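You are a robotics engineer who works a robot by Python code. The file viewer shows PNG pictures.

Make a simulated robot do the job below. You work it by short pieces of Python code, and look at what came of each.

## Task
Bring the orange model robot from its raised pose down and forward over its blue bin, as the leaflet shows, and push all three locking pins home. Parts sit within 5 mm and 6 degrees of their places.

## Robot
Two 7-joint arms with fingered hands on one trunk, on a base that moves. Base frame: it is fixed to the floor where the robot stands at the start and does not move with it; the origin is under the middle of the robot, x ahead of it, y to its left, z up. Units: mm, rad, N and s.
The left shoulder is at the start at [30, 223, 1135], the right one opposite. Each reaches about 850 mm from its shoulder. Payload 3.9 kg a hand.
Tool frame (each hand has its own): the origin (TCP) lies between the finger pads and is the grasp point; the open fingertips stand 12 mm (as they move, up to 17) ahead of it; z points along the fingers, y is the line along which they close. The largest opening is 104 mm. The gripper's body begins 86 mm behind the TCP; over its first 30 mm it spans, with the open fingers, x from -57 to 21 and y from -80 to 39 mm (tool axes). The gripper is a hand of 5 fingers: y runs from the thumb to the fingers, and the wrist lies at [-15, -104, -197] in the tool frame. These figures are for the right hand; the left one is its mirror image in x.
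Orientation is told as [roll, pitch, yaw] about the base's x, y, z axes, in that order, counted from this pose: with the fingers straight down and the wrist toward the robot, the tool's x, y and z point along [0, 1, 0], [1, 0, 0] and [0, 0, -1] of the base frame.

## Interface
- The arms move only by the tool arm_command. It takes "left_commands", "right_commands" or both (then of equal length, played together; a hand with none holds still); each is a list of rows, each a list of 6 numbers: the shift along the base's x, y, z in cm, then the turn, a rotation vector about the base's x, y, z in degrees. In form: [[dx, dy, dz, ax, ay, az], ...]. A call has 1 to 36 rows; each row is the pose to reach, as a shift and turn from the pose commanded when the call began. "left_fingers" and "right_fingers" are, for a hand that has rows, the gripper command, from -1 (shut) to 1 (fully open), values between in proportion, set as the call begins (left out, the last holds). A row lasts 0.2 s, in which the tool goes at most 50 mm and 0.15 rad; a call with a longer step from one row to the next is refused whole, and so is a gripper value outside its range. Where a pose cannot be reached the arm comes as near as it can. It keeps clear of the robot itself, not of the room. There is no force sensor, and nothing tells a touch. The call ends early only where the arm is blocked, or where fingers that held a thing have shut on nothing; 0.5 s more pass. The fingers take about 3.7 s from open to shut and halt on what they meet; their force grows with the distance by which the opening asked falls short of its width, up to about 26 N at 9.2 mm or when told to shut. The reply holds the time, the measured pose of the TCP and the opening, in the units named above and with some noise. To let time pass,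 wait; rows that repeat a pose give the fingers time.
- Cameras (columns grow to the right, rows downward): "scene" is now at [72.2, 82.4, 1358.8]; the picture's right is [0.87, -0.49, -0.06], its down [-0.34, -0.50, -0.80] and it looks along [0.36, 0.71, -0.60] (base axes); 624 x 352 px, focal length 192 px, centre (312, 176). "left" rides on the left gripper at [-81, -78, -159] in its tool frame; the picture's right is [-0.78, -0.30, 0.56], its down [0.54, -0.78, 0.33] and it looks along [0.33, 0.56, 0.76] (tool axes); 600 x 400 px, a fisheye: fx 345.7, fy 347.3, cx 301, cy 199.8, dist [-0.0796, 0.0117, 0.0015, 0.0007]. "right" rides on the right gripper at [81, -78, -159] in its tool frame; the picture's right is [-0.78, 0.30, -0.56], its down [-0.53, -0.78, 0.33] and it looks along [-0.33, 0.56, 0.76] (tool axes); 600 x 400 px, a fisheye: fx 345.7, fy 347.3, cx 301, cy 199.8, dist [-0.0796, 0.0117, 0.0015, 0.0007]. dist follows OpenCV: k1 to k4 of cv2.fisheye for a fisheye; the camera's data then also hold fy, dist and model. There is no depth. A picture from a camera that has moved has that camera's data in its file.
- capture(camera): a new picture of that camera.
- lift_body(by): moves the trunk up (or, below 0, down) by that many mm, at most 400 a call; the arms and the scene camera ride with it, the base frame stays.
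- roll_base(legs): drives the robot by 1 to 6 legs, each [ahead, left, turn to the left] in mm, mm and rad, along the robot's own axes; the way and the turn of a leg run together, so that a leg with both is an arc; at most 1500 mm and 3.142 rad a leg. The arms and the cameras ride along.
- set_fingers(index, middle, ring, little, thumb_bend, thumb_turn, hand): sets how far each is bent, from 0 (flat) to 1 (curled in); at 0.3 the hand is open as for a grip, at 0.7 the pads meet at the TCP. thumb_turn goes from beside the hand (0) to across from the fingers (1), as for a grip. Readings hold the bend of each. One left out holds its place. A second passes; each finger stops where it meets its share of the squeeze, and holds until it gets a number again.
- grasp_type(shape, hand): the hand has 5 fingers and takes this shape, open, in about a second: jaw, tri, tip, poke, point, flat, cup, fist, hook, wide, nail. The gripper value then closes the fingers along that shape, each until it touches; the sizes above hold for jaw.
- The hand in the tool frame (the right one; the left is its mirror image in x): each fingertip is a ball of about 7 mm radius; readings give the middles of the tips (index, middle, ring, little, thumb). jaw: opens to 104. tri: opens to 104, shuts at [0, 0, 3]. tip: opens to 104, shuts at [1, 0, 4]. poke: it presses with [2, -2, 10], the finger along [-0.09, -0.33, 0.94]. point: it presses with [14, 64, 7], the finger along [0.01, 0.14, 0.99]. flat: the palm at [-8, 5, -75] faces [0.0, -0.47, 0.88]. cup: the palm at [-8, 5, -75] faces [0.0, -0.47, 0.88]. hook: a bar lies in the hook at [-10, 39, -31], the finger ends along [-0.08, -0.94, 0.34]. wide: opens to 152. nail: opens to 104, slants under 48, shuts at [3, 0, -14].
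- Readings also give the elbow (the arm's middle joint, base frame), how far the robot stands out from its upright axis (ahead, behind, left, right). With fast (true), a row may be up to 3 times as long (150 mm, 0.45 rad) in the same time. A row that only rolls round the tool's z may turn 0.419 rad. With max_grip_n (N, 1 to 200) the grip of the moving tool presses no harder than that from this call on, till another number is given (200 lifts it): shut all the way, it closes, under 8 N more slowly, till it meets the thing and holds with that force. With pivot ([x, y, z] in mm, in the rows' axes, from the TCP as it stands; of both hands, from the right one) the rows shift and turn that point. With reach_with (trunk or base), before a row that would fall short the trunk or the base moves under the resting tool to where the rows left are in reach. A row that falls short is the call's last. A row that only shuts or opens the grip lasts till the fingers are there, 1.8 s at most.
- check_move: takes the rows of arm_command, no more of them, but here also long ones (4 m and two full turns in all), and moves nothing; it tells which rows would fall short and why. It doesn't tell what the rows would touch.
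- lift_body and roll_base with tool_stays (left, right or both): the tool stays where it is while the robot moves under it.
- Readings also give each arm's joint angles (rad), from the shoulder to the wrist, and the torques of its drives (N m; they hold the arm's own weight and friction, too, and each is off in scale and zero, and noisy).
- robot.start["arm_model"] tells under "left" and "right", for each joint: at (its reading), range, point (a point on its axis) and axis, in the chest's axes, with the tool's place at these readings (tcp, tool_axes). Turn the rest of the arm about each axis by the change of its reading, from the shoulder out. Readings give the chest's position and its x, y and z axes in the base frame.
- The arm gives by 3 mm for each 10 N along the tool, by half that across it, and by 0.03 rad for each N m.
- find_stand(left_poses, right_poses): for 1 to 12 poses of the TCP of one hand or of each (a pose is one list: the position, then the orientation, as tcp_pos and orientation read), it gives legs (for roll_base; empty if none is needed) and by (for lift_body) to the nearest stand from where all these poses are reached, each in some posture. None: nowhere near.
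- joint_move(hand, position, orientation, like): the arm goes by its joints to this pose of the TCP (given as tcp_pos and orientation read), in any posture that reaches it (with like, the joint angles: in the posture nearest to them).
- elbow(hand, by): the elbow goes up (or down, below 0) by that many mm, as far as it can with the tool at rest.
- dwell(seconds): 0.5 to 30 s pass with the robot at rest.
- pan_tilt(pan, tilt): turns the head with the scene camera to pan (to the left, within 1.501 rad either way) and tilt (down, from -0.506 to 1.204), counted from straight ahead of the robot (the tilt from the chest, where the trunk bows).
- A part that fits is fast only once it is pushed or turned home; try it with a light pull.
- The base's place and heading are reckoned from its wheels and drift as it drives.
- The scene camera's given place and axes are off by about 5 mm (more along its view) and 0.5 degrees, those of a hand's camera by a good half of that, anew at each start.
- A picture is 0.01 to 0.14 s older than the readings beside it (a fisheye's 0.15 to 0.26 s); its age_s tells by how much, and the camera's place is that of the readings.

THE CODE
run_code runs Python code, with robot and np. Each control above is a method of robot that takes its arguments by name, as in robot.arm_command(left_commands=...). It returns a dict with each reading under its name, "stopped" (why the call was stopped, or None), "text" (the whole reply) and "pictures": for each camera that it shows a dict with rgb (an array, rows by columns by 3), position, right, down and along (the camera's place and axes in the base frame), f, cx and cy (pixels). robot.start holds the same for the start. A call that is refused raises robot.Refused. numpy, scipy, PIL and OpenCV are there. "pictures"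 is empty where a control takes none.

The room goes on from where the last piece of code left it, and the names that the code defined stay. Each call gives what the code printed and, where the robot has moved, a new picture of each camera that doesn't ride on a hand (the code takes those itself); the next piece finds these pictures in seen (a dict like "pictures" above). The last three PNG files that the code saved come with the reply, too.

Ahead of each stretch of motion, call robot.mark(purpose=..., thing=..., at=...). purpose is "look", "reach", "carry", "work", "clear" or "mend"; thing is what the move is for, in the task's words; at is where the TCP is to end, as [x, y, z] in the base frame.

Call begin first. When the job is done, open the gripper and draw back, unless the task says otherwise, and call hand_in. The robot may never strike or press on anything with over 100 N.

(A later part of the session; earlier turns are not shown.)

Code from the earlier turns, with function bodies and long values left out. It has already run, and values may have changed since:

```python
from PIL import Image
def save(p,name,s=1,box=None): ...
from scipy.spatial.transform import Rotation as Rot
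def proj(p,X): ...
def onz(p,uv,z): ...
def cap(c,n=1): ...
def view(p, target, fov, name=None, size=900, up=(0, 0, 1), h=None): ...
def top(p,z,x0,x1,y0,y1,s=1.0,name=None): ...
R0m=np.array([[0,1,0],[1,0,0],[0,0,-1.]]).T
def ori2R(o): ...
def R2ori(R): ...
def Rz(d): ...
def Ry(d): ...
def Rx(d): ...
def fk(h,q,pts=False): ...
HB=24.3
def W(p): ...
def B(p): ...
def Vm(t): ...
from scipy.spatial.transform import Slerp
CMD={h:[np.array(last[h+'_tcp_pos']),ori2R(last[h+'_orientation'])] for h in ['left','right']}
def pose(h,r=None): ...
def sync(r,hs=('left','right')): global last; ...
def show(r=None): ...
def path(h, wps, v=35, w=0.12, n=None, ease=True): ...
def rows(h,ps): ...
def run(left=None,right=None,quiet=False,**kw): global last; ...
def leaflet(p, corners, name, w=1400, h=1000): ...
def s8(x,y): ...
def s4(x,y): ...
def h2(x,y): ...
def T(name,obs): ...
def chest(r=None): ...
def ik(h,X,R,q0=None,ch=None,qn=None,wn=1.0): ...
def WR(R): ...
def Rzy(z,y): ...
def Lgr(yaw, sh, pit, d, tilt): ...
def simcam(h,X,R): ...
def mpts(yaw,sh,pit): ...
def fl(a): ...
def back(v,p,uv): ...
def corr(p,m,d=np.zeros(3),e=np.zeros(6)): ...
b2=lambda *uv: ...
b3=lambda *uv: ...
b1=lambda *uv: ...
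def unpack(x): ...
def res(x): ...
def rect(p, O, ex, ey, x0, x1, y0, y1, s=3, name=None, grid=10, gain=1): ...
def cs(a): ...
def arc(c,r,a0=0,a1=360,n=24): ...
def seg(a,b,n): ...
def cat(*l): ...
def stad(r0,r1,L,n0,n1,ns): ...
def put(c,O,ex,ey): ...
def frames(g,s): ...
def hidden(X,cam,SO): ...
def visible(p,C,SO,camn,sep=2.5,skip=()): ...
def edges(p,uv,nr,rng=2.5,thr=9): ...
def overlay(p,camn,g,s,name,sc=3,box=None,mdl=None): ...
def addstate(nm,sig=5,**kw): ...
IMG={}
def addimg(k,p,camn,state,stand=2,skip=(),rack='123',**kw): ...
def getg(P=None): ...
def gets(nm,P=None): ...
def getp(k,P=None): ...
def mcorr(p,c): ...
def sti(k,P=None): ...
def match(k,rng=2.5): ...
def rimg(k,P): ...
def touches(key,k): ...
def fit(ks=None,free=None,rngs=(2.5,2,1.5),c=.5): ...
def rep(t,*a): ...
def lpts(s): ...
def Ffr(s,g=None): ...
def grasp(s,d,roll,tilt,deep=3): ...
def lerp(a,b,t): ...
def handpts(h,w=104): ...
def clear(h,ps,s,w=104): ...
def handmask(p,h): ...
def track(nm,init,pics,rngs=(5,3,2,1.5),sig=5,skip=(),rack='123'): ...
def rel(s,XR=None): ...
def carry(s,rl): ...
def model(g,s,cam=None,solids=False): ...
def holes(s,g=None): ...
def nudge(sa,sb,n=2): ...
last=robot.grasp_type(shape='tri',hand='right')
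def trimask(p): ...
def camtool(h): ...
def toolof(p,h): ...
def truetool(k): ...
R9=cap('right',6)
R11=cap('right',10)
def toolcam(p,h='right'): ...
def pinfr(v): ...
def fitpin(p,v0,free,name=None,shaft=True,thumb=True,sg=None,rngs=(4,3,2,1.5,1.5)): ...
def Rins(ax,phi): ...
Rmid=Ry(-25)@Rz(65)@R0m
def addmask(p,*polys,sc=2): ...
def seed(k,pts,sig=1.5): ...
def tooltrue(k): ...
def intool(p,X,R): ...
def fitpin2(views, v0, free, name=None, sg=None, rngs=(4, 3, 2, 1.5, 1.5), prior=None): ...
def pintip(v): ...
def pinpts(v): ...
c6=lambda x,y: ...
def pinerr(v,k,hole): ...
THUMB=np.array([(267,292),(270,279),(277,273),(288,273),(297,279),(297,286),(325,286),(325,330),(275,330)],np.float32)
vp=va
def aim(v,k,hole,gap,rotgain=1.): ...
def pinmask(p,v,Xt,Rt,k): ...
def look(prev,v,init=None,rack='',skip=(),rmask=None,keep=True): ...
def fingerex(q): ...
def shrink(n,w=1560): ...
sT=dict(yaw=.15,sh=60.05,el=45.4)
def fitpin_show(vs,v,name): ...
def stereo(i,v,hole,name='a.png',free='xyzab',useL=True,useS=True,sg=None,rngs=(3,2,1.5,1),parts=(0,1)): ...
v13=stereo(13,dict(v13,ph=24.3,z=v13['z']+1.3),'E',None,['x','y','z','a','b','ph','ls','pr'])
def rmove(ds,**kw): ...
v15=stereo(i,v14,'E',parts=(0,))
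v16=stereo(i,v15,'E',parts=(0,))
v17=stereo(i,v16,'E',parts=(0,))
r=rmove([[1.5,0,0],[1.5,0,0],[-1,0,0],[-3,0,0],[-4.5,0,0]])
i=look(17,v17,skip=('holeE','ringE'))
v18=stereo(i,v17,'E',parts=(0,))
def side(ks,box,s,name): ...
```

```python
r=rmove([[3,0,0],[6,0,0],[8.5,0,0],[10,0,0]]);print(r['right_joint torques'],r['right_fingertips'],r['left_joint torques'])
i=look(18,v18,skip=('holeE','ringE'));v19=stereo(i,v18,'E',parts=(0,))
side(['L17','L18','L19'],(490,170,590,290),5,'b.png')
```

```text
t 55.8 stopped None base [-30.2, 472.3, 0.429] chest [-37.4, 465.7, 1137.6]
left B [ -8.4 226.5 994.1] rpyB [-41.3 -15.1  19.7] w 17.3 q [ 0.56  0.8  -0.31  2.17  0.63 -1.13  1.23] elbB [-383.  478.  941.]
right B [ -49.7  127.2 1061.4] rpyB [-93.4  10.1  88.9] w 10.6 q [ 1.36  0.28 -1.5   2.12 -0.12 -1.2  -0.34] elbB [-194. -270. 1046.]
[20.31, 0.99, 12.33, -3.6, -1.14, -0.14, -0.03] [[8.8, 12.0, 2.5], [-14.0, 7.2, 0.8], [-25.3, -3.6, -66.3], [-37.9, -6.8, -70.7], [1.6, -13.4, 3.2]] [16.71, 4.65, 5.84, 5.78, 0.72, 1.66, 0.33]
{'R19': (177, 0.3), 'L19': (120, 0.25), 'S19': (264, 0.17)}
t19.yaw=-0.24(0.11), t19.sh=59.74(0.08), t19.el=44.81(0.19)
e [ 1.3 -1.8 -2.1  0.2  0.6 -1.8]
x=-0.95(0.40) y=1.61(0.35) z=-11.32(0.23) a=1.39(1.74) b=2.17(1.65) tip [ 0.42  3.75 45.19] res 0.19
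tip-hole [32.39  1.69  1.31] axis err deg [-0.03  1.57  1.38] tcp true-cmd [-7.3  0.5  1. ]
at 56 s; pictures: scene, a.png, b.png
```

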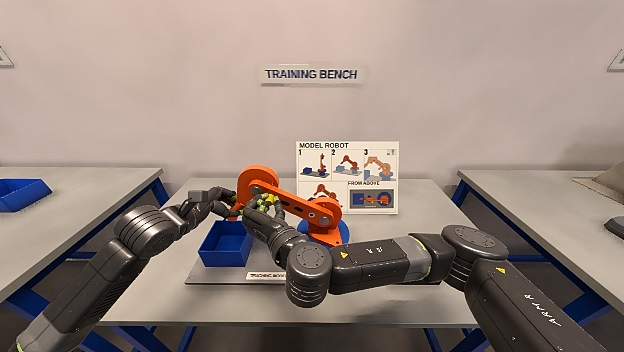

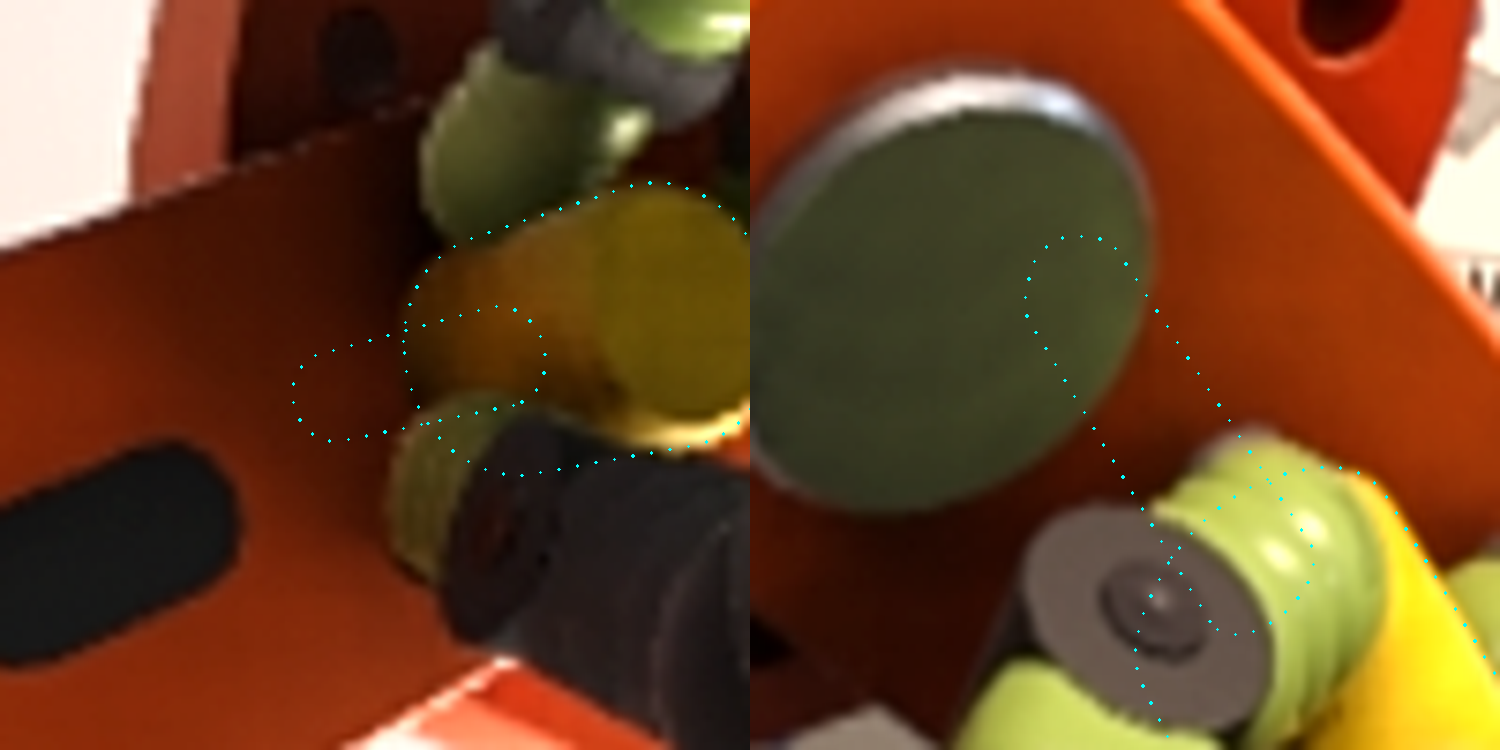

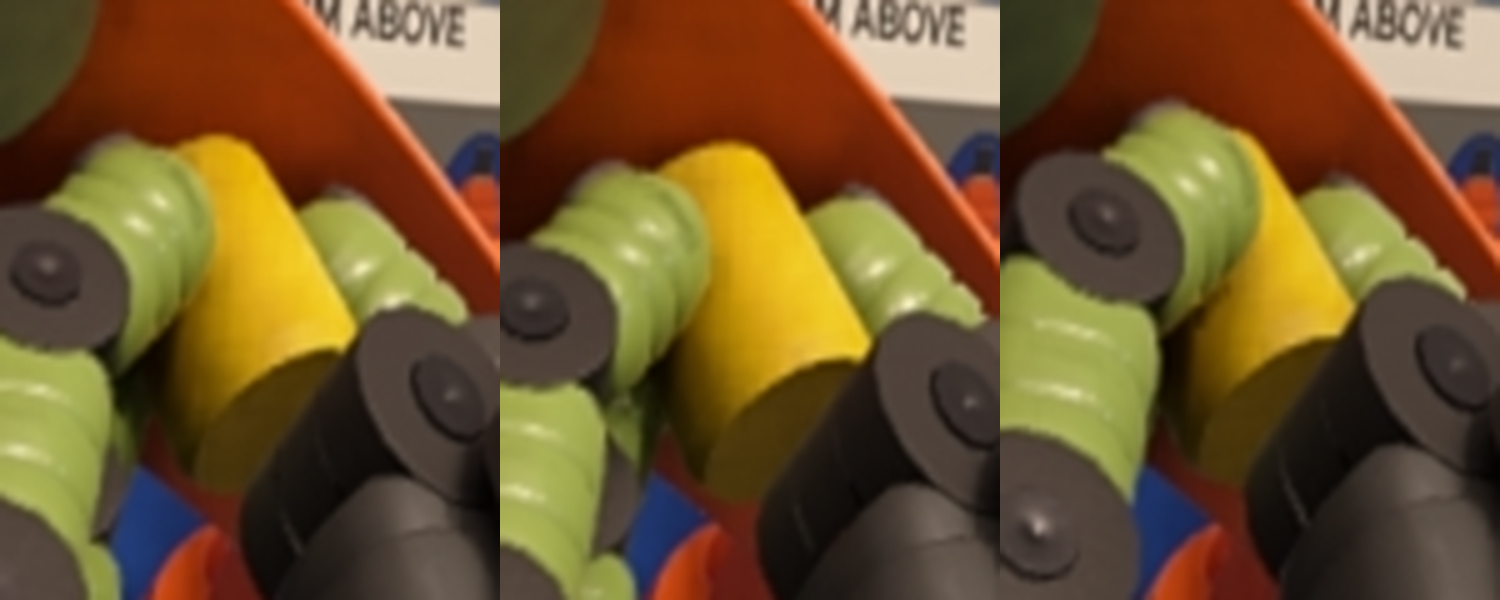

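```python
r=rmove([[-4,0,0],[-8,0,0],[-10.5,0,0],[-12,0,0]]);print(r['right_joint torques'],r['right_fingertips'],r['left_joint torques'])
i=look(19,v19,skip=('holeE','ringE'));v20=stereo(i,v19,'E',parts=(0,))
side(['L17','L18','L20'],(490,170,590,290),5,'b.png')
```

```text
t 57.1 stopped None base [-30.1, 472.5, 0.429] chest [-37.1, 468.5, 1136.8]
left B [ -9.4 226.5 993.9] rpyB [-41.3 -15.   19.7] w 17.7 q [ 0.56  0.8  -0.31  2.18  0.62 -1.14  1.23] elbB [-381.  481.  940.]
right B [ -54.4  126.2 1061.5] rpyB [-94.   10.   88.6] w 10.5 q [ 1.35  0.28 -1.5   2.14 -0.14 -1.23 -0.35] elbB [-196. -268. 1046.]
[16.22, -0.4, 8.14, 3.09, -0.27, 0.1, 0.2] [[9.0, 14.0, 3.9], [-11.8, 9.3, 2.0], [-25.3, -3.6, -66.3], [-37.9, -6.8, -70.7], [2.3, -11.3, 1.9]] [17.5, 4.19, 6.36, 3.64, -0.61, 1.63, 0.41]
{'R20': (181, 0.31), 'L20': (130, 0.23), 'S20': (273, 0.19)}
t20.yaw=0.12(0.11), t20.sh=59.67(0.08), t20.el=44.77(0.18)
e [-0.2 -0.9 -2.   0.2  1.5 -2.2]
x=-0.54(0.44) y=4.32(0.47) z=-10.46(0.33) a=0.46(1.90) b=-3.01(2.00) tip [-0.09  1.36 46.03] res 0.28
tip-hole [30.35 -2.34  3.11] axis err deg [-0.24 -3.97  3.48] tcp true-cmd [ 1.1 -1.4  1.8]
at 57 s; pictures: scene, a.png, b.png
```

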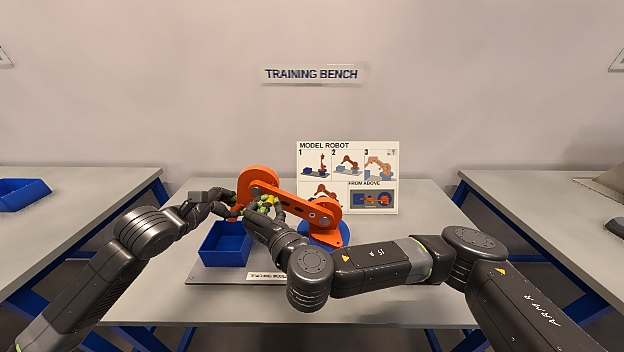

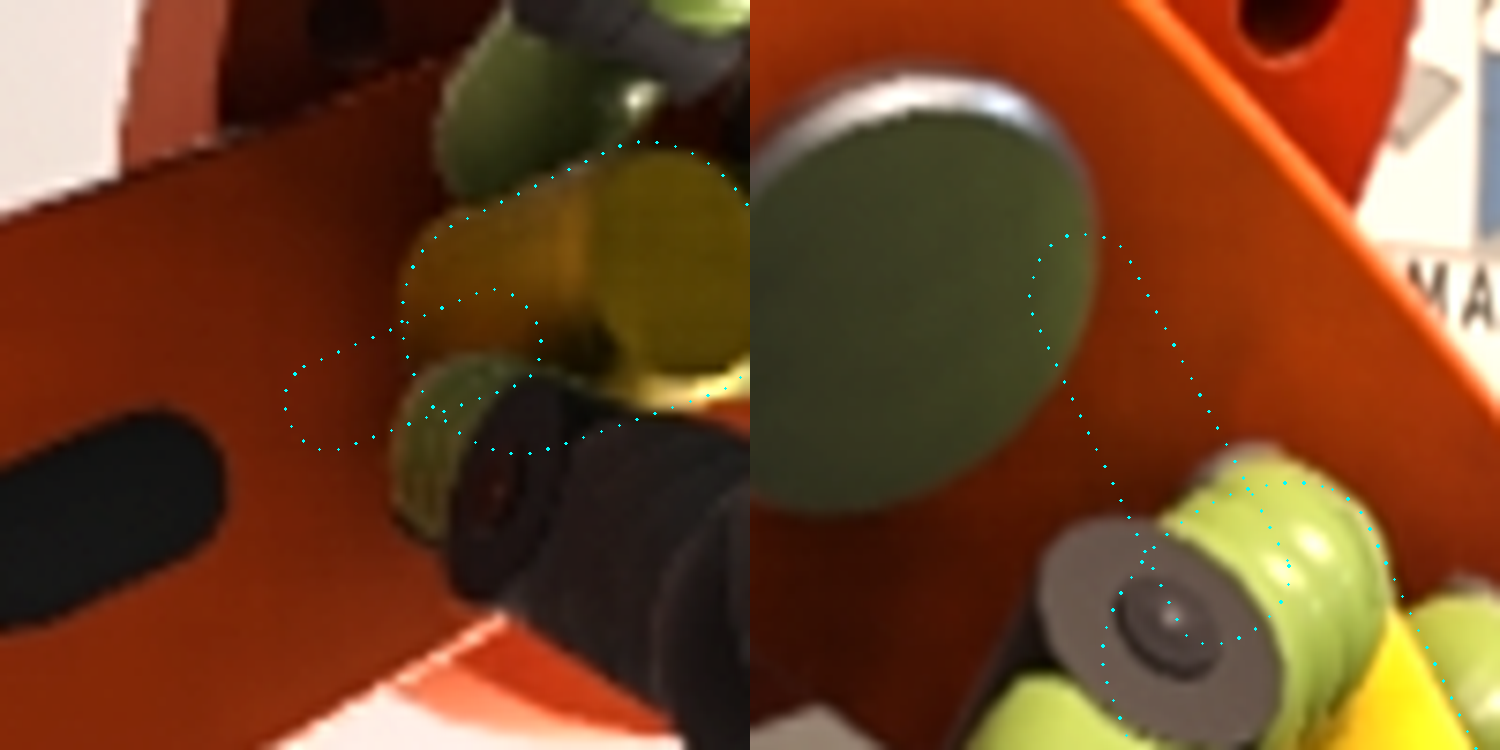

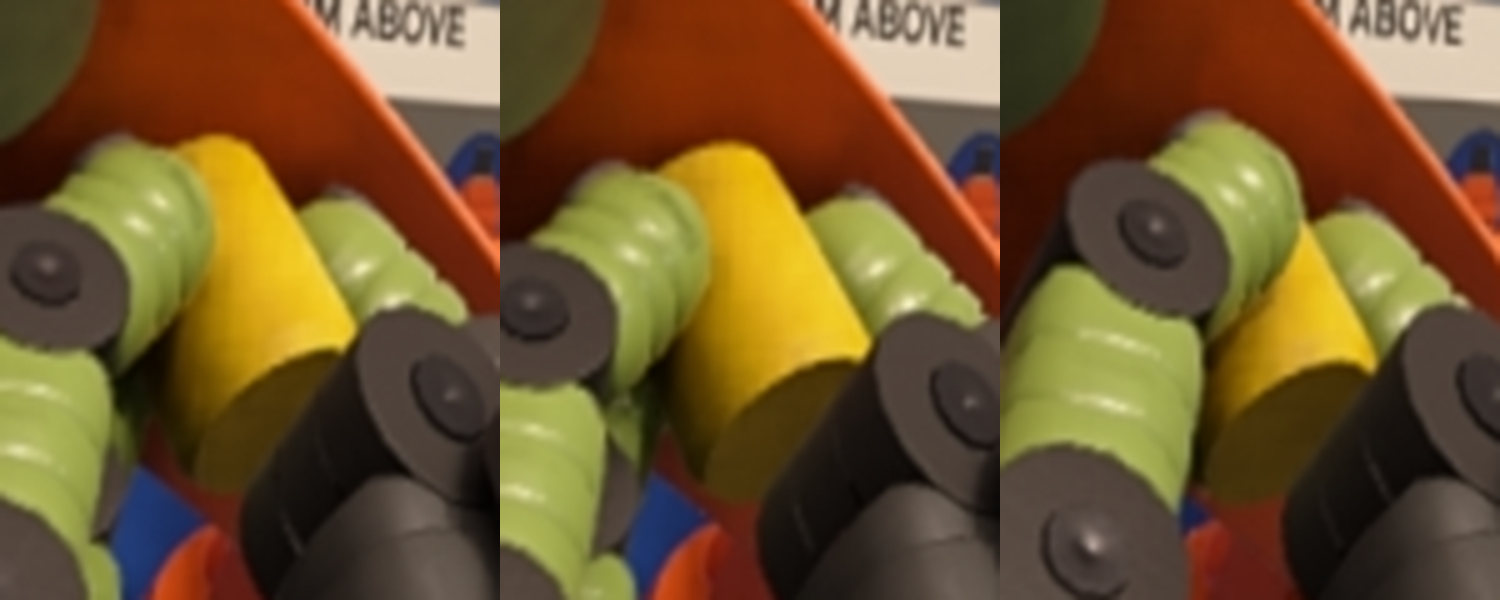

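```python
def headh(k,hole,h0=25,rng=5,name=None):
    p=getp(k);hp,ax=holes(gets(IMG[k]['st']))[hole];c=B(p['position'])-hp;e1=c-ax*(c@ax);e1/=np.linalg.norm(e1);e2=np.cross(ax,e1)
    a=np.linspace(-50,50,21);h=h0
    for rg in (rng,2):
        X=hp-h*ax+9.7*cs(a)@np.array([e1,e2]);uv=proj(p,W(X));d=proj(p,W(X-ax))-uv;L=np.linalg.norm(d,axis=1)
        off,w=edges(p,uv,d/L[:,None],rg);h+=np.median((off/L)[w>.3])
    return round(h,2)
print([(k,headh(k,'E',h)) for k,h in (('L16',28),('L17',25),('L18',25),('L19',25),('L20',25))])
```

```text
[('L16', np.float64(28.97)), ('L17', np.float64(25.16)), ('L18', np.float64(26.22)), ('L19', np.float64(24.57)), ('L20', np.float64(26.62))]
at 57 s; pictures: none, as the robot has not moved
```

```python
r=rmove([[3.5,0,.4],[6.5,0,.6]],quiet=True)
robot.mark(purpose='clear',thing='first locking pin',at=fl(CMD['right'][0]+Rz(HB)@[-48,0,0]))
r=rmove([[0,0,0]],right_fingers=-0.15,quiet=True);print(r['right_fingertips'],r['right_width'])
r=rmove([[-6,0,0],[-18,0,0],[-34,0,0],[-48,0,0]])
i=look(20,v20,skip=('holeE','ringE'));print(headh('L21','E'))
side(['L17','L18','L21'],(490,170,590,290),5,'b.png');save(IMG['R21']['p'],'a.png',3.5,(0,130,400,400))
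```

```text
[[9.8, 29.1, 4.1], [-7.1, 30.4, 2.9], [-25.0, -7.0, -55.8], [-35.6, -7.2, -61.9], [-0.3, -30.3, 2.0]] 46.2
t 61.1 stopped None base [-30.1, 472.4, 0.429] chest [-37.3, 468.3, 1136.8]
left B [ -7.2 227.6 994.2] rpyB [-41.3 -15.   19.7] w 17.8 q [ 0.56  0.8  -0.31  2.18  0.62 -1.14  1.23] elbB [-381.  476.  942.]
right B [ -93.8  127.7 1060. ] rpyB [-93.4  10.1  88.7] w 45.1 q [ 1.32  0.24 -1.51  2.24 -0.17 -1.36 -0.37] elbB [-196. -255. 1034.]
{'R21': (217, 0.27), 'L21': (174, 0.21), 'S21': (302, 0.15)}
t21.yaw=0.15(0.09), t21.sh=59.60(0.07), t21.el=44.55(0.14)
e [ 0.2 -2.7 -1.7 -0.2  0.9 -3.8]
25.8
at 61 s; pictures: scene, b.png, a.png
```

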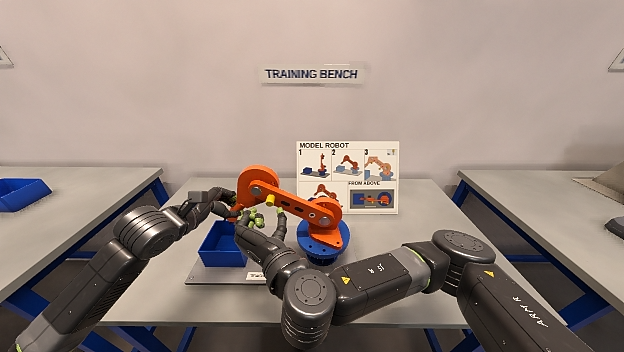

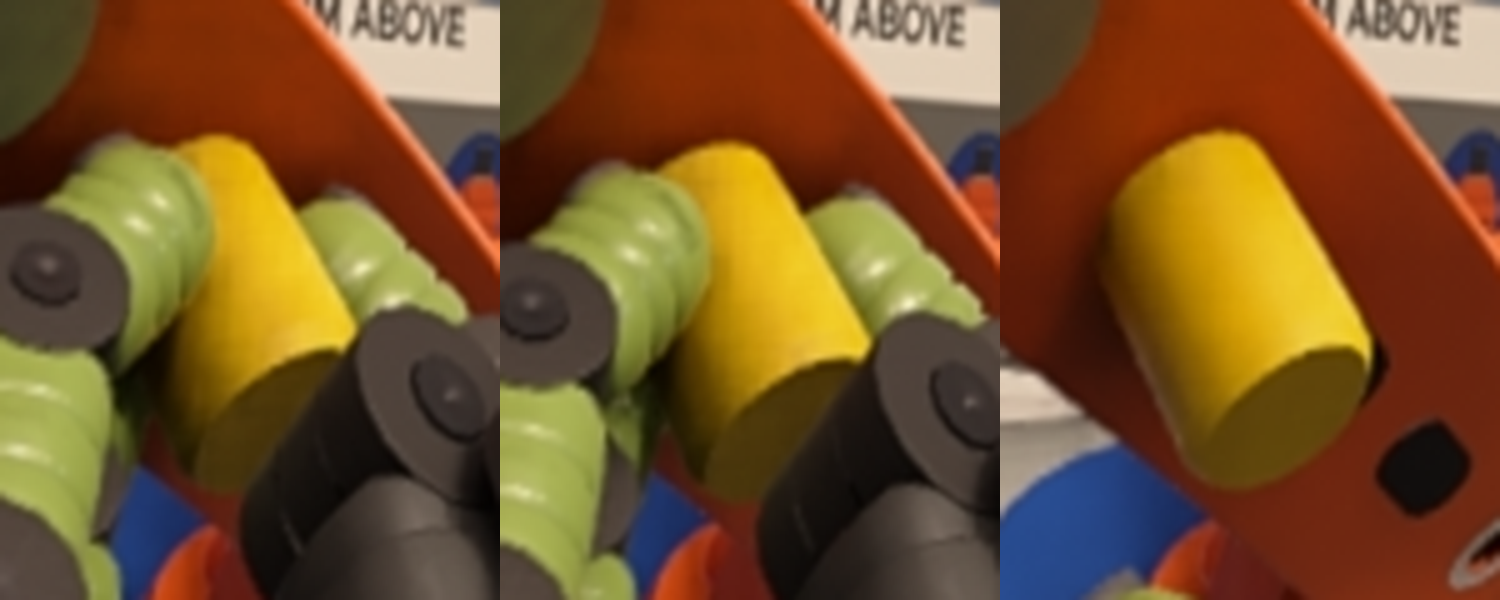

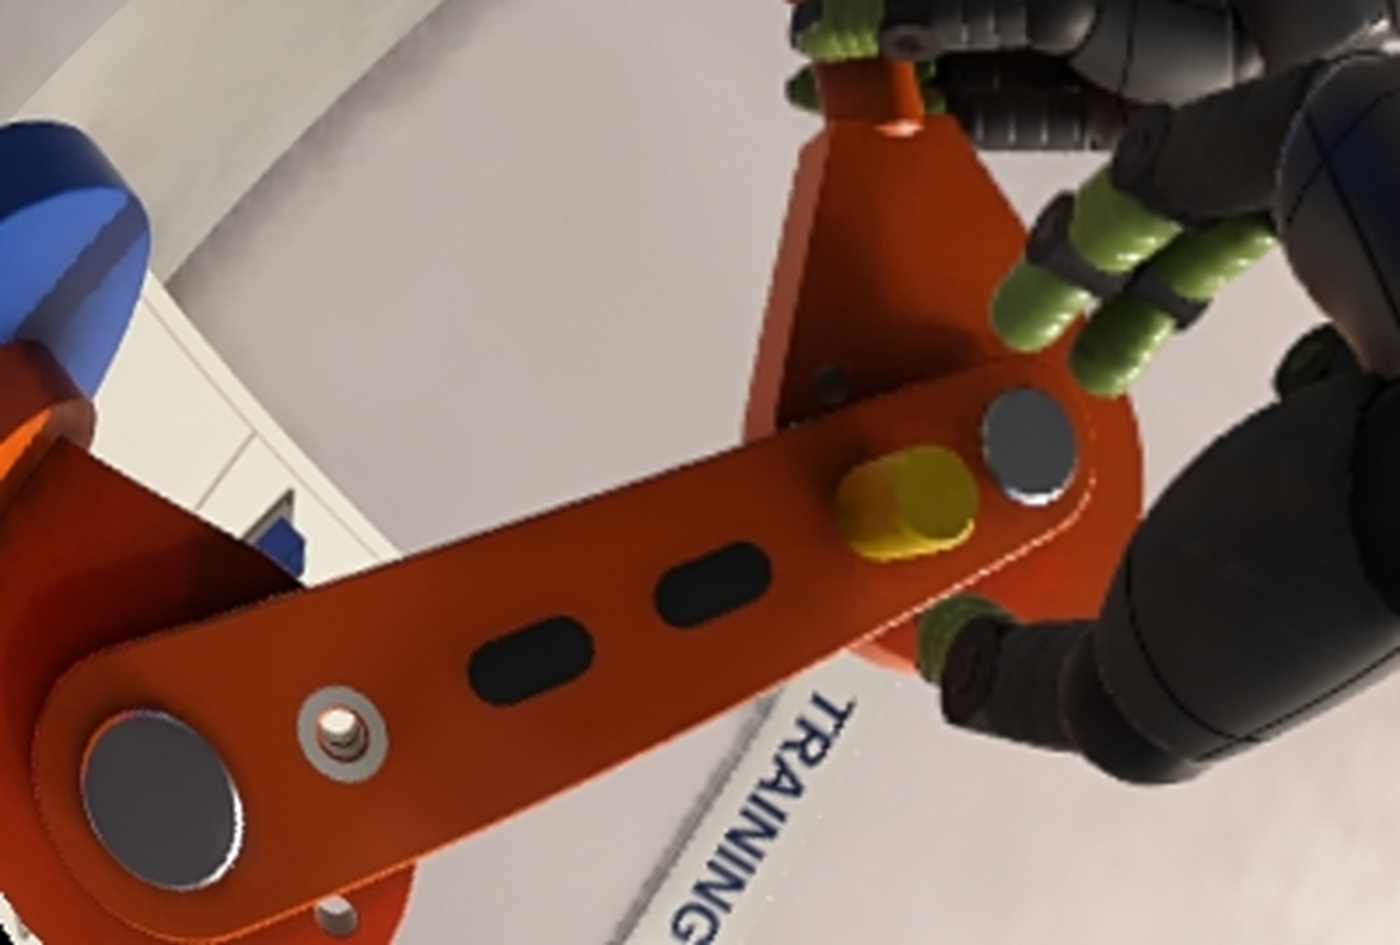

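```python
def seated(ks,hole,name=None,free=('z','ph','pr','x','y','a','b'),ex={}):
    hp,ax=holes(gets(IMG[ks[0]]['st']))[hole];R=WR(Rzy(ax,[0,1,0]));X=W(hp)
    v=fitpin2([(intool(getp(k),X,R),(0,),ex.get(k,[])) for k in ks],dict(vp,x=0,y=0,z=-vp['ph']-.3,a=0,b=0),list(free),name,sg=dict(x=.5,y=.5,a=1,b=1,z=3),rngs=(3,2,1.5,1.5))
    print('gap under head',round(-v['z']-v['ph'],2));return v
vp=dict(v13,ct=1.2,cb=.8)
vE=seated(['L21','R21'],'E','a.png')
g=getg();Rg=Rz(40)@R0m;Pg2=np.array([g['p2u'],g['p2v'],850.7])-Rg@[0,1.2,0]
ps=path('right',[(W([-125,-25,1015]),WR(Rmid)),(W(Pg2+[0,0,70]),WR(Rg)),(W(Pg2+[0,0,38]),None)],v=32,w=.12)
print(len(ps),clear('right',ps,sT,46),[B(X).round() for X,R in ps[:6]]);c=robot.check_move(right_commands=rows('right',ps))['text'];print(c)
if c.startswith('every') and clear('right',ps,sT,46).min()>20:
    robot.mark(purpose='reach',thing='second locking pin',at=fl(W(Pg2)))
    r=run(right=ps)
    R22=cap('right',8);save(R22,'b.png',2)
```

```text
z=-24.26(0.17) ph=24.46(0.22) pr=10.08(0.05) x=0.79(0.21) y=0.13(0.24) a=-0.81(0.84) b=-1.16(1.02) tip [ 0.   -1.   31.73] res 0.28
gap under head -0.19
21 [ 46.  47.  47.  47.  46.  46.  45.  44.  43.  40.  38.  33.  33.  44.  51.  65.  78. 101. 125. 141. 141.] [array([ -98.,  116., 1057.]), array([-100.,  105., 1053.]), array([-102.,   94., 1050.]), array([-105.,   82., 1046.]), array([-107.,   69., 1043.]), array([-110.,   55., 1039.])]
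every row is in reach
right fingertips at the last pose, as now bent (base frame): [[501.0, 413.0, 885.0], [518.0, 406.0, 885.0], [516.0, 366.0, 945.0], [526.0, 360.0, 951.0], [484.0, 356.0, 887.0]]
t 66.5 stopped None base [-30.1, 472.4, 0.429] chest [-37.2, 466.1, 1138.2]
left B [ -7.2 227.3 994.3] rpyB [-41.3 -14.8  19.8] w 17.9 q [ 0.56  0.8  -0.31  2.18  0.63 -1.14  1.23] elbB [-382.  480.  939.]
right B [ -89.9 -271.1  890.3] rpyB [ 0.2 -0.2 40.1] w 45.1 q [ 0.55  1.15 -0.4   1.99  1.35 -1.18 -0.13] elbB [-419. -494. 1019.]
at 67 s; pictures: scene, a.png, b.png
```

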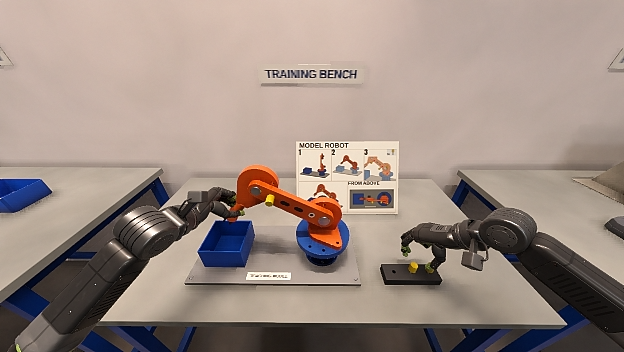

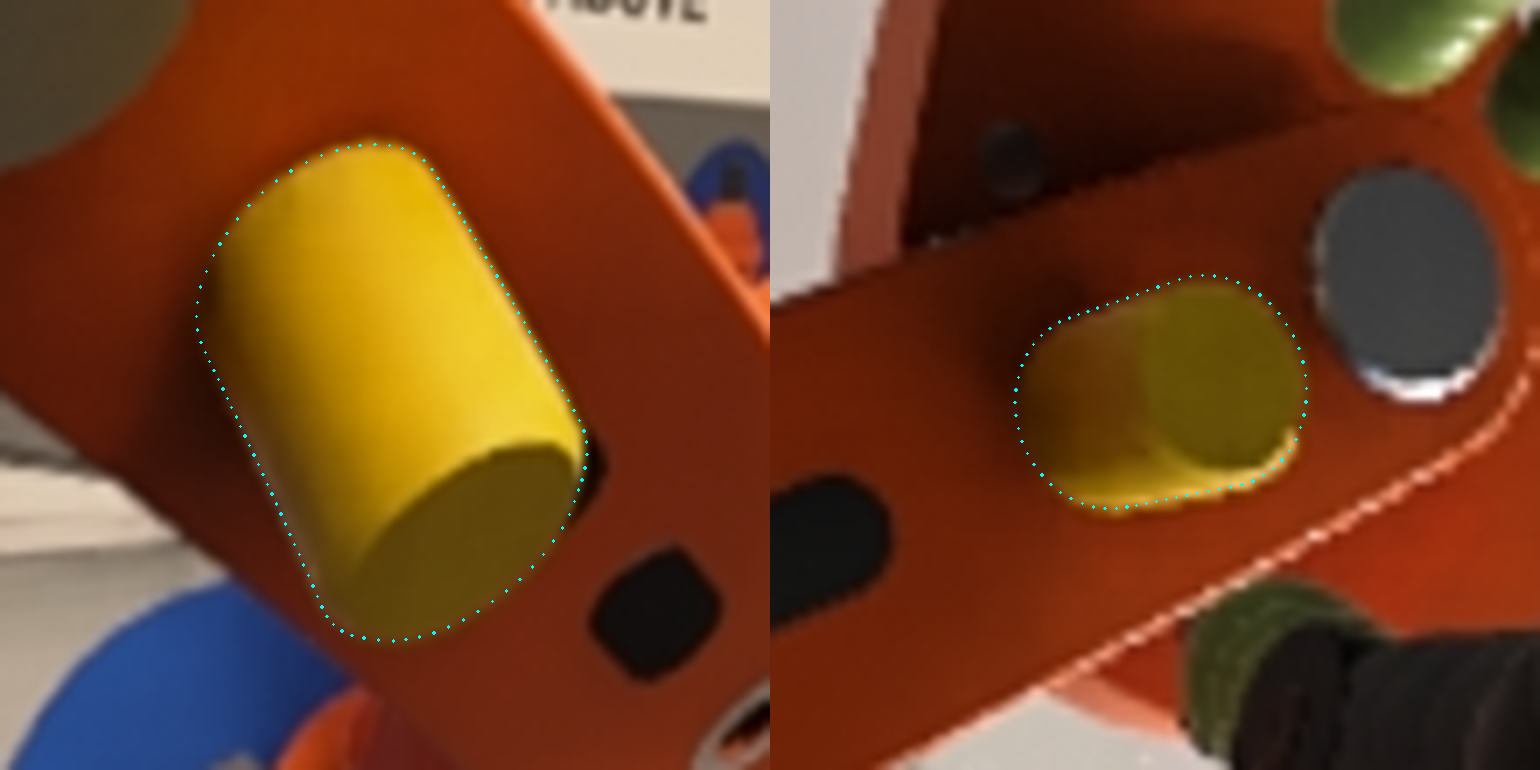

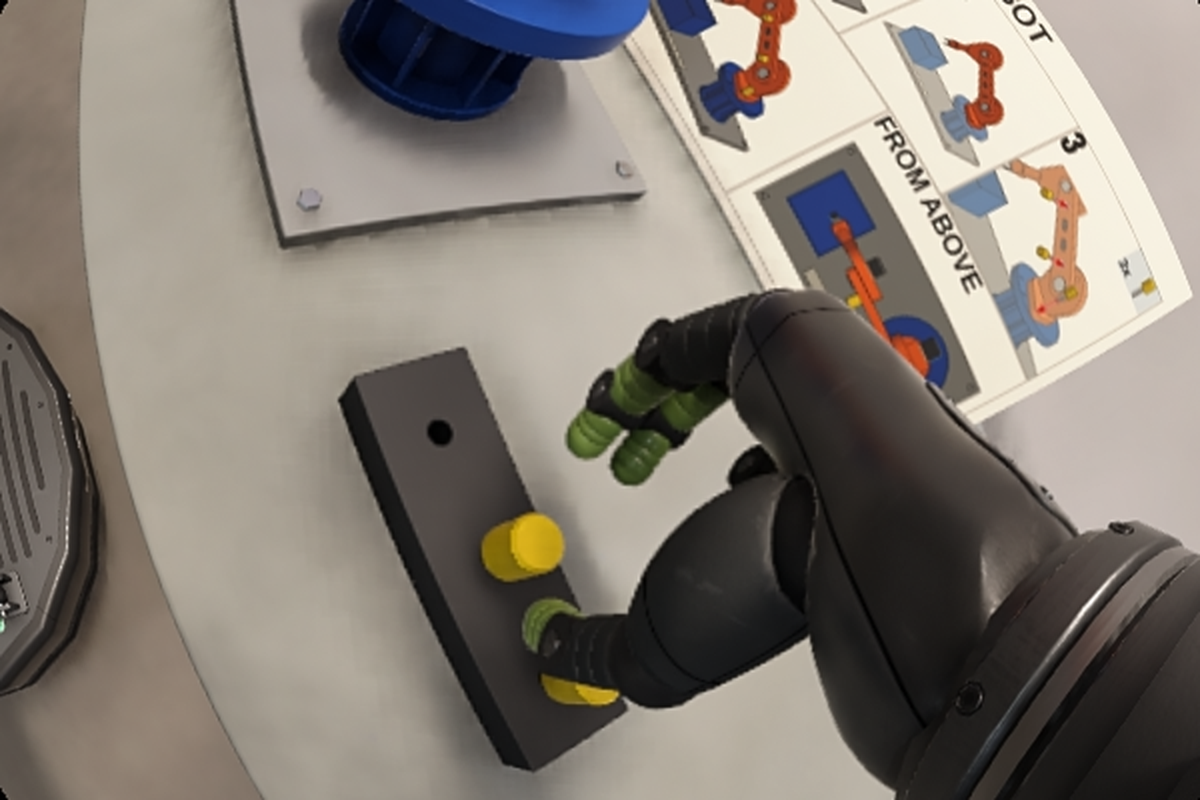

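```python
vp=dict(vp,ph=24.6,pr=10.03,ls=31.8)
def rackpin(p):
    Xt,Rt=toolof(p,'right');z=Xt[2]-860.3
    return fitpin2([(toolcam(p),(0,),[])],dict(vp,x=0,y=1,z=z,a=0,b=0),['x','y','z'],sg=dict(x=4,y=4,z=.8),rngs=(5,3,2,1.5))
v=rackpin(R22);print('R9:');rackpin(R9)
Xt,Rt=toolof(R22,'right');d=Rt@(np.array([v['x'],v['y'],v['z']])-[-.3,1.4,-9.5]);print(Rz(-HB)@d,Rz(-HB)@(Xt-CMD['right'][0]))
if np.linalg.norm(d[:2])<5:
    Xg=CMD['right'][0]+d+.3*(Xt-CMD['right'][0])*[1,1,0]
    r=run(right=path('right',[(Xg,None)],v=12),right_fingers=-0.35)
    R23=cap('right',6);v=rackpin(R23);save(R23,'a.png',5,(200,170,400,350))
```

```text
x=0.17(0.30) y=1.97(0.29) z=30.71(0.71) tip [ 0.17  1.97 87.11] res 0.26
R9:
x=-0.19(0.34) y=2.46(0.34) z=-10.53(0.67) tip [-0.19  2.46 45.87] res 0.3
[  0.165   0.854 -40.209] [ 0.917 -0.483  1.959]
t 67.7 stopped None base [-30.1, 472.4, 0.429] chest [-37.2, 465.9, 1138.2]
left B [ -7.3 227.3 994.4] rpyB [-41.2 -14.9  19.9] w 17.9 q [ 0.56  0.8  -0.31  2.18  0.62 -1.14  1.24] elbB [-382.  479.  942.]
right B [ -89.1 -269.7  849.1] rpyB [ 0.2 -0.2 40.1] w 31.8 q [ 0.48  1.13 -0.43  1.96  1.3  -1.09 -0.16] elbB [-426. -493. 1005.]
x=-0.98(0.36) y=0.33(0.35) z=-5.67(0.75) tip [-0.98  0.33 50.73] res 0.26
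at 68 s; pictures: scene, a.png
```

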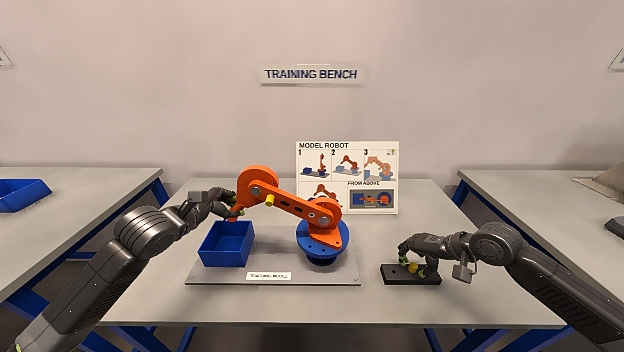

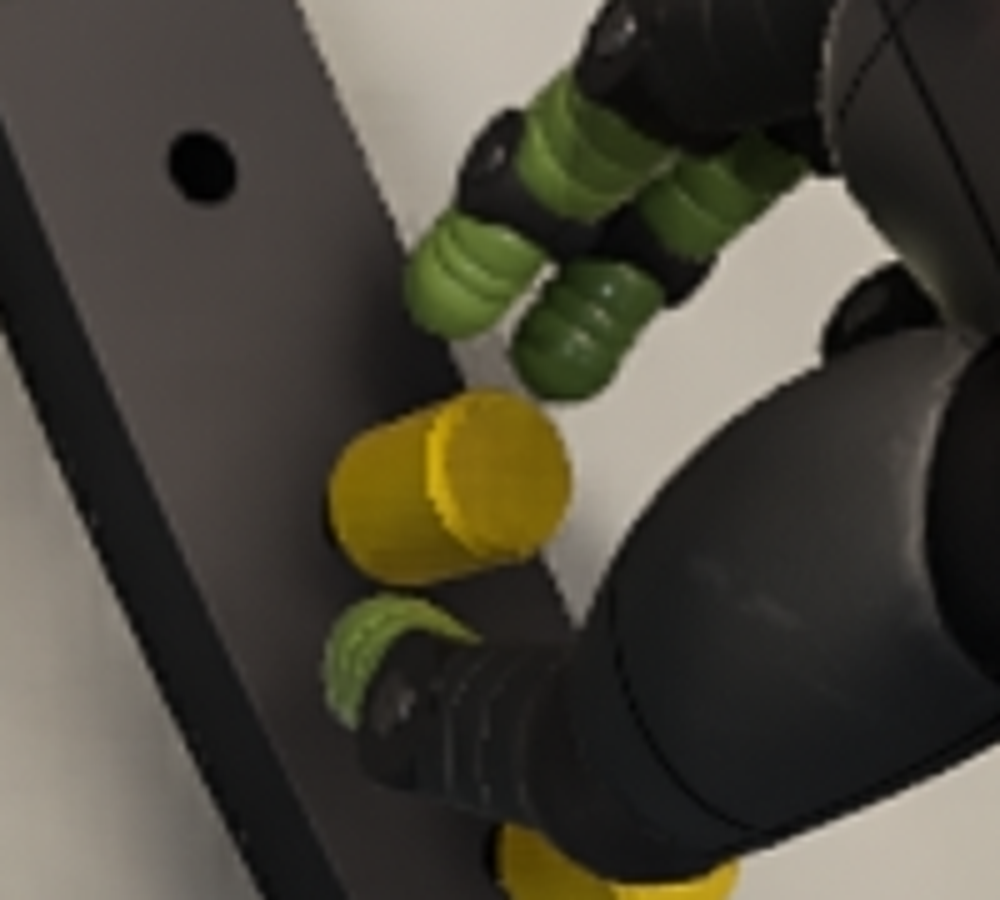

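```python
R24=cap('right',6);v=rackpin(R24);print(B(toolof(R24,'right')[0]),B(toolof(R23,'right')[0]),B(CMD['right'][0]),R24['age_s']);save(R24,'a.png',5,(200,170,400,350))
print(np.abs(R24['rgb'].astype(float)-R23['rgb']).mean())
```

```text
x=-0.99(0.36) y=0.34(0.35) z=-5.65(0.75) tip [-0.99  0.34 50.75] res 0.25
[ -89.984 -270.506  849.734] [ -89.984 -270.506  849.734] [ -90.573 -270.44   848.491] 0.209
0.7732638888888889
at 68 s; pictures: a.png
```

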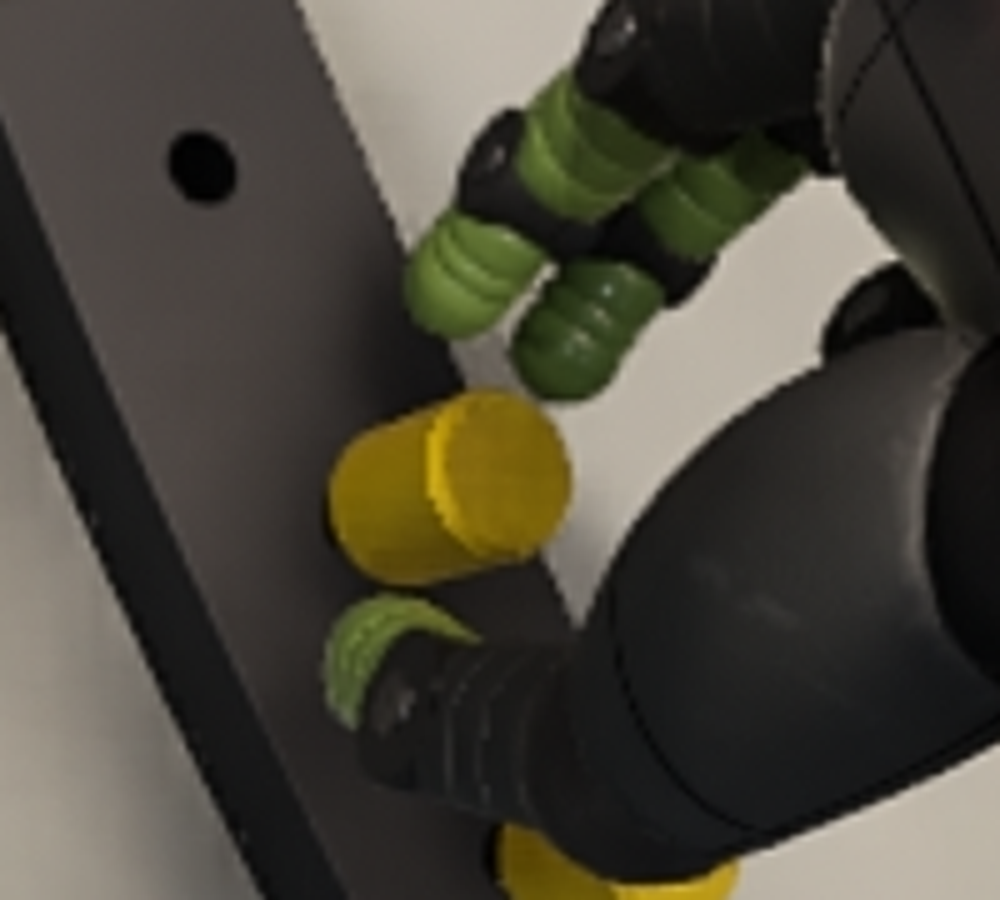

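```python
def path(h,wps,v=35,w=0.12,n=None,ease=True,tail=False):
    P=[CMD[h][0]]+[np.array(a,float) for a,b in wps];Rs=[CMD[h][1]]
    for a,b in wps: Rs.append(Rs[-1] if b is None else b)
    T=[0]
    for i in range(len(wps)): T.append(T[-1]+max(np.linalg.norm(P[i+1]-P[i])/v,Rot.from_matrix(Rs[i+1]@Rs[i].T).magnitude()/w,1e-3))
    n=n or max(1,int(np.ceil(T[-1])));s=np.arange(1,n+1)/n
    if ease and n>3: s=s-0.2*np.sin(2*np.pi*s)/(2*np.pi)
    if tail: s=np.r_[s[:-1],1-.08/n,1]
    ts=np.clip(s*T[-1],0,T[-1]);sl=Slerp(T,Rot.from_matrix(Rs));P=np.array(P)
    return [(np.array([np.interp(t,T,P[:,k]) for k in range(3)]),sl(t).as_matrix()) for t in ts]
r=run(right=[tuple(CMD['right'])],right_fingers=-1);print(r['right_fingertips'])
R25=cap('right',6);v=fitpin2([(toolcam(R25),(0,),[THUMB])],dict(vp,x=0,y=1,z=-9,a=0,b=0),['x','y','z'],rngs=(4,3,2,1.5))
if 8<r['right_width']<16:
    robot.mark(purpose='carry',thing='second locking pin',at=fl(W(holes(sT)['S'][0]-[15,0,0])))
    r=run(right=path('right',[(CMD['right'][0]+[0,0,52],None)],v=11))
    R26=cap('right',8);v26=fitpin2([(toolcam(R26),(0,1),[THUMB])],v,list('xyzab'),'a.png',rngs=(5,4,3,2,1.5))
    print('first pin, same place:');fitpin2([(toolcam(R11),(0,1),[THUMB])],dict(v,z=-10.7),list('xyzab'),rngs=(5,4,3,2,1.5))
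```

```text
t 69.4 stopped None base [-30.1, 472.4, 0.429] chest [-37.3, 465.9, 1138.2]
left B [ -7.3 227.1 994.6] rpyB [-41.3 -14.9  19.8] w 17.9 q [ 0.56  0.8  -0.31  2.18  0.62 -1.14  1.24] elbB [-382.  479.  942.]
right B [ -89.6 -269.8  849.2] rpyB [ 0.2 -0.1 40.1] w 10.1 q [ 0.48  1.13 -0.43  1.97  1.3  -1.09 -0.16] elbB [-426. -493. 1005.]
[[10.2, 8.8, 4.2], [-8.2, 14.3, 3.9], [-24.0, -6.9, -61.9], [-35.9, -7.7, -66.7], [-0.5, -13.4, 3.0]]
x=-2.66(0.55) y=3.03(0.55) z=-10.62(1.02) tip [-2.66  3.03 45.78] res 0.45
t 70.9 stopped None base [-30.1, 472.5, 0.429] chest [-37.2, 465.9, 1138.2]
left B [ -7.2 227.2 994.6] rpyB [-41.3 -15.   19.9] w 17.9 q [ 0.56  0.8  -0.31  2.18  0.62 -1.14  1.24] elbB [-382.  479.  942.]
right B [ -89.7 -269.9  901.2] rpyB [ 0.2 -0.2 40.1] w 8.9 q [ 0.58  1.15 -0.4   2.    1.37 -1.21 -0.12] elbB [-415. -490. 1020.]
x=-3.37(0.72) y=3.81(0.72) z=-9.08(1.19) a=-0.51(0.54) b=-2.38(0.53) tip [-3.87  1.47 47.27] res 0.44
first pin, same place:
x=-3.50(0.79) y=4.20(0.71) z=-7.00(1.24) a=2.64(0.48) b=0.11(0.42) tip [-0.9   4.31 49.34] res 0.4
at 71 s; pictures: scene, a.png
```

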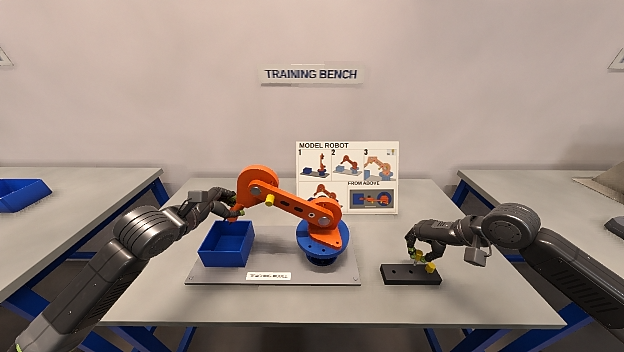

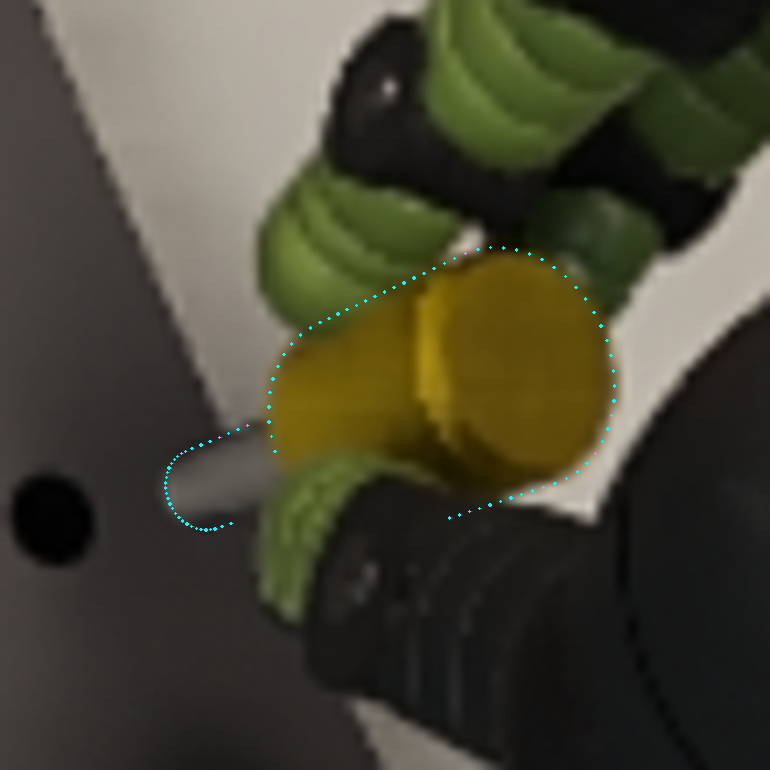

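```python
print(last['right_fingertips'],last['right_bend'])
out=Image.new('RGB',(1500,600))
for j,p in enumerate([R11,R25,R26]): out.paste(Image.fromarray(np.clip(p['rgb']*1.4,0,255).astype(np.uint8)).crop((240,200,340,320)).resize((500,600),Image.LANCZOS),(500*j,0))
out.save('a.png')
hp,ax=holes(sT)['S']
for phi in (100,80,60):
    Rs_=Rins(ax,phi);Xs=hp-15*ax-Rs_@pintip(v26)
    ps=path('right',[(W([-112,-75,1000]),WR(Ry(-22)@Rz(60)@R0m)),(W(Xs),WR(Rs_))],v=30,w=.12,tail=True)
    print(phi,len(ps),clear('right',ps,sT,14).min(),robot.check_move(right_commands=rows('right',ps))['text'][:200])
print(2*proj(getp('L21'),W([hp,hp-5*ax,hp-15*ax,hp-30*ax])))
```

```text
[[8.1, 9.8, 4.3], [-8.2, 14.3, 3.9], [-25.0, -3.3, -66.5], [-37.0, -6.6, -70.4], [-0.5, -12.9, 3.2]] [0.67, 0.65, 1.0, 1.0, 0.66, 1.0]
100 20 37.0 every row is in reach
right fingertips at the last pose, as now bent (base frame): [[368.0, 656.0, 986.0], [365.0, 663.0, 1003.0], [308.0, 620.0, 1022.0], [303.0, 618.0, 1034.0], [376.0, 637.0, 999.0]
80 19 37.0 every row is in reach
right fingertips at the last pose, as now bent (base frame): [[366.0, 660.0, 989.0], [366.0, 661.0, 1008.0], [311.0, 613.0, 1020.0], [308.0, 608.0, 1032.0], [375.0, 638.0, 994.0]
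60 19 37.0 right hand would fall short: row 12 (row 12: joint 4 at its end (1 is at the shoulder); short by 5.0 mm and 0.07 rad; another posture of the arm reaches the last pose; with reach_with the robot looks 
[[1175.577  557.867]
 [1180.726  568.436]
 [1190.916  590.066]
 [1205.85   623.692]]
at 71 s; pictures: scene, a.png
```

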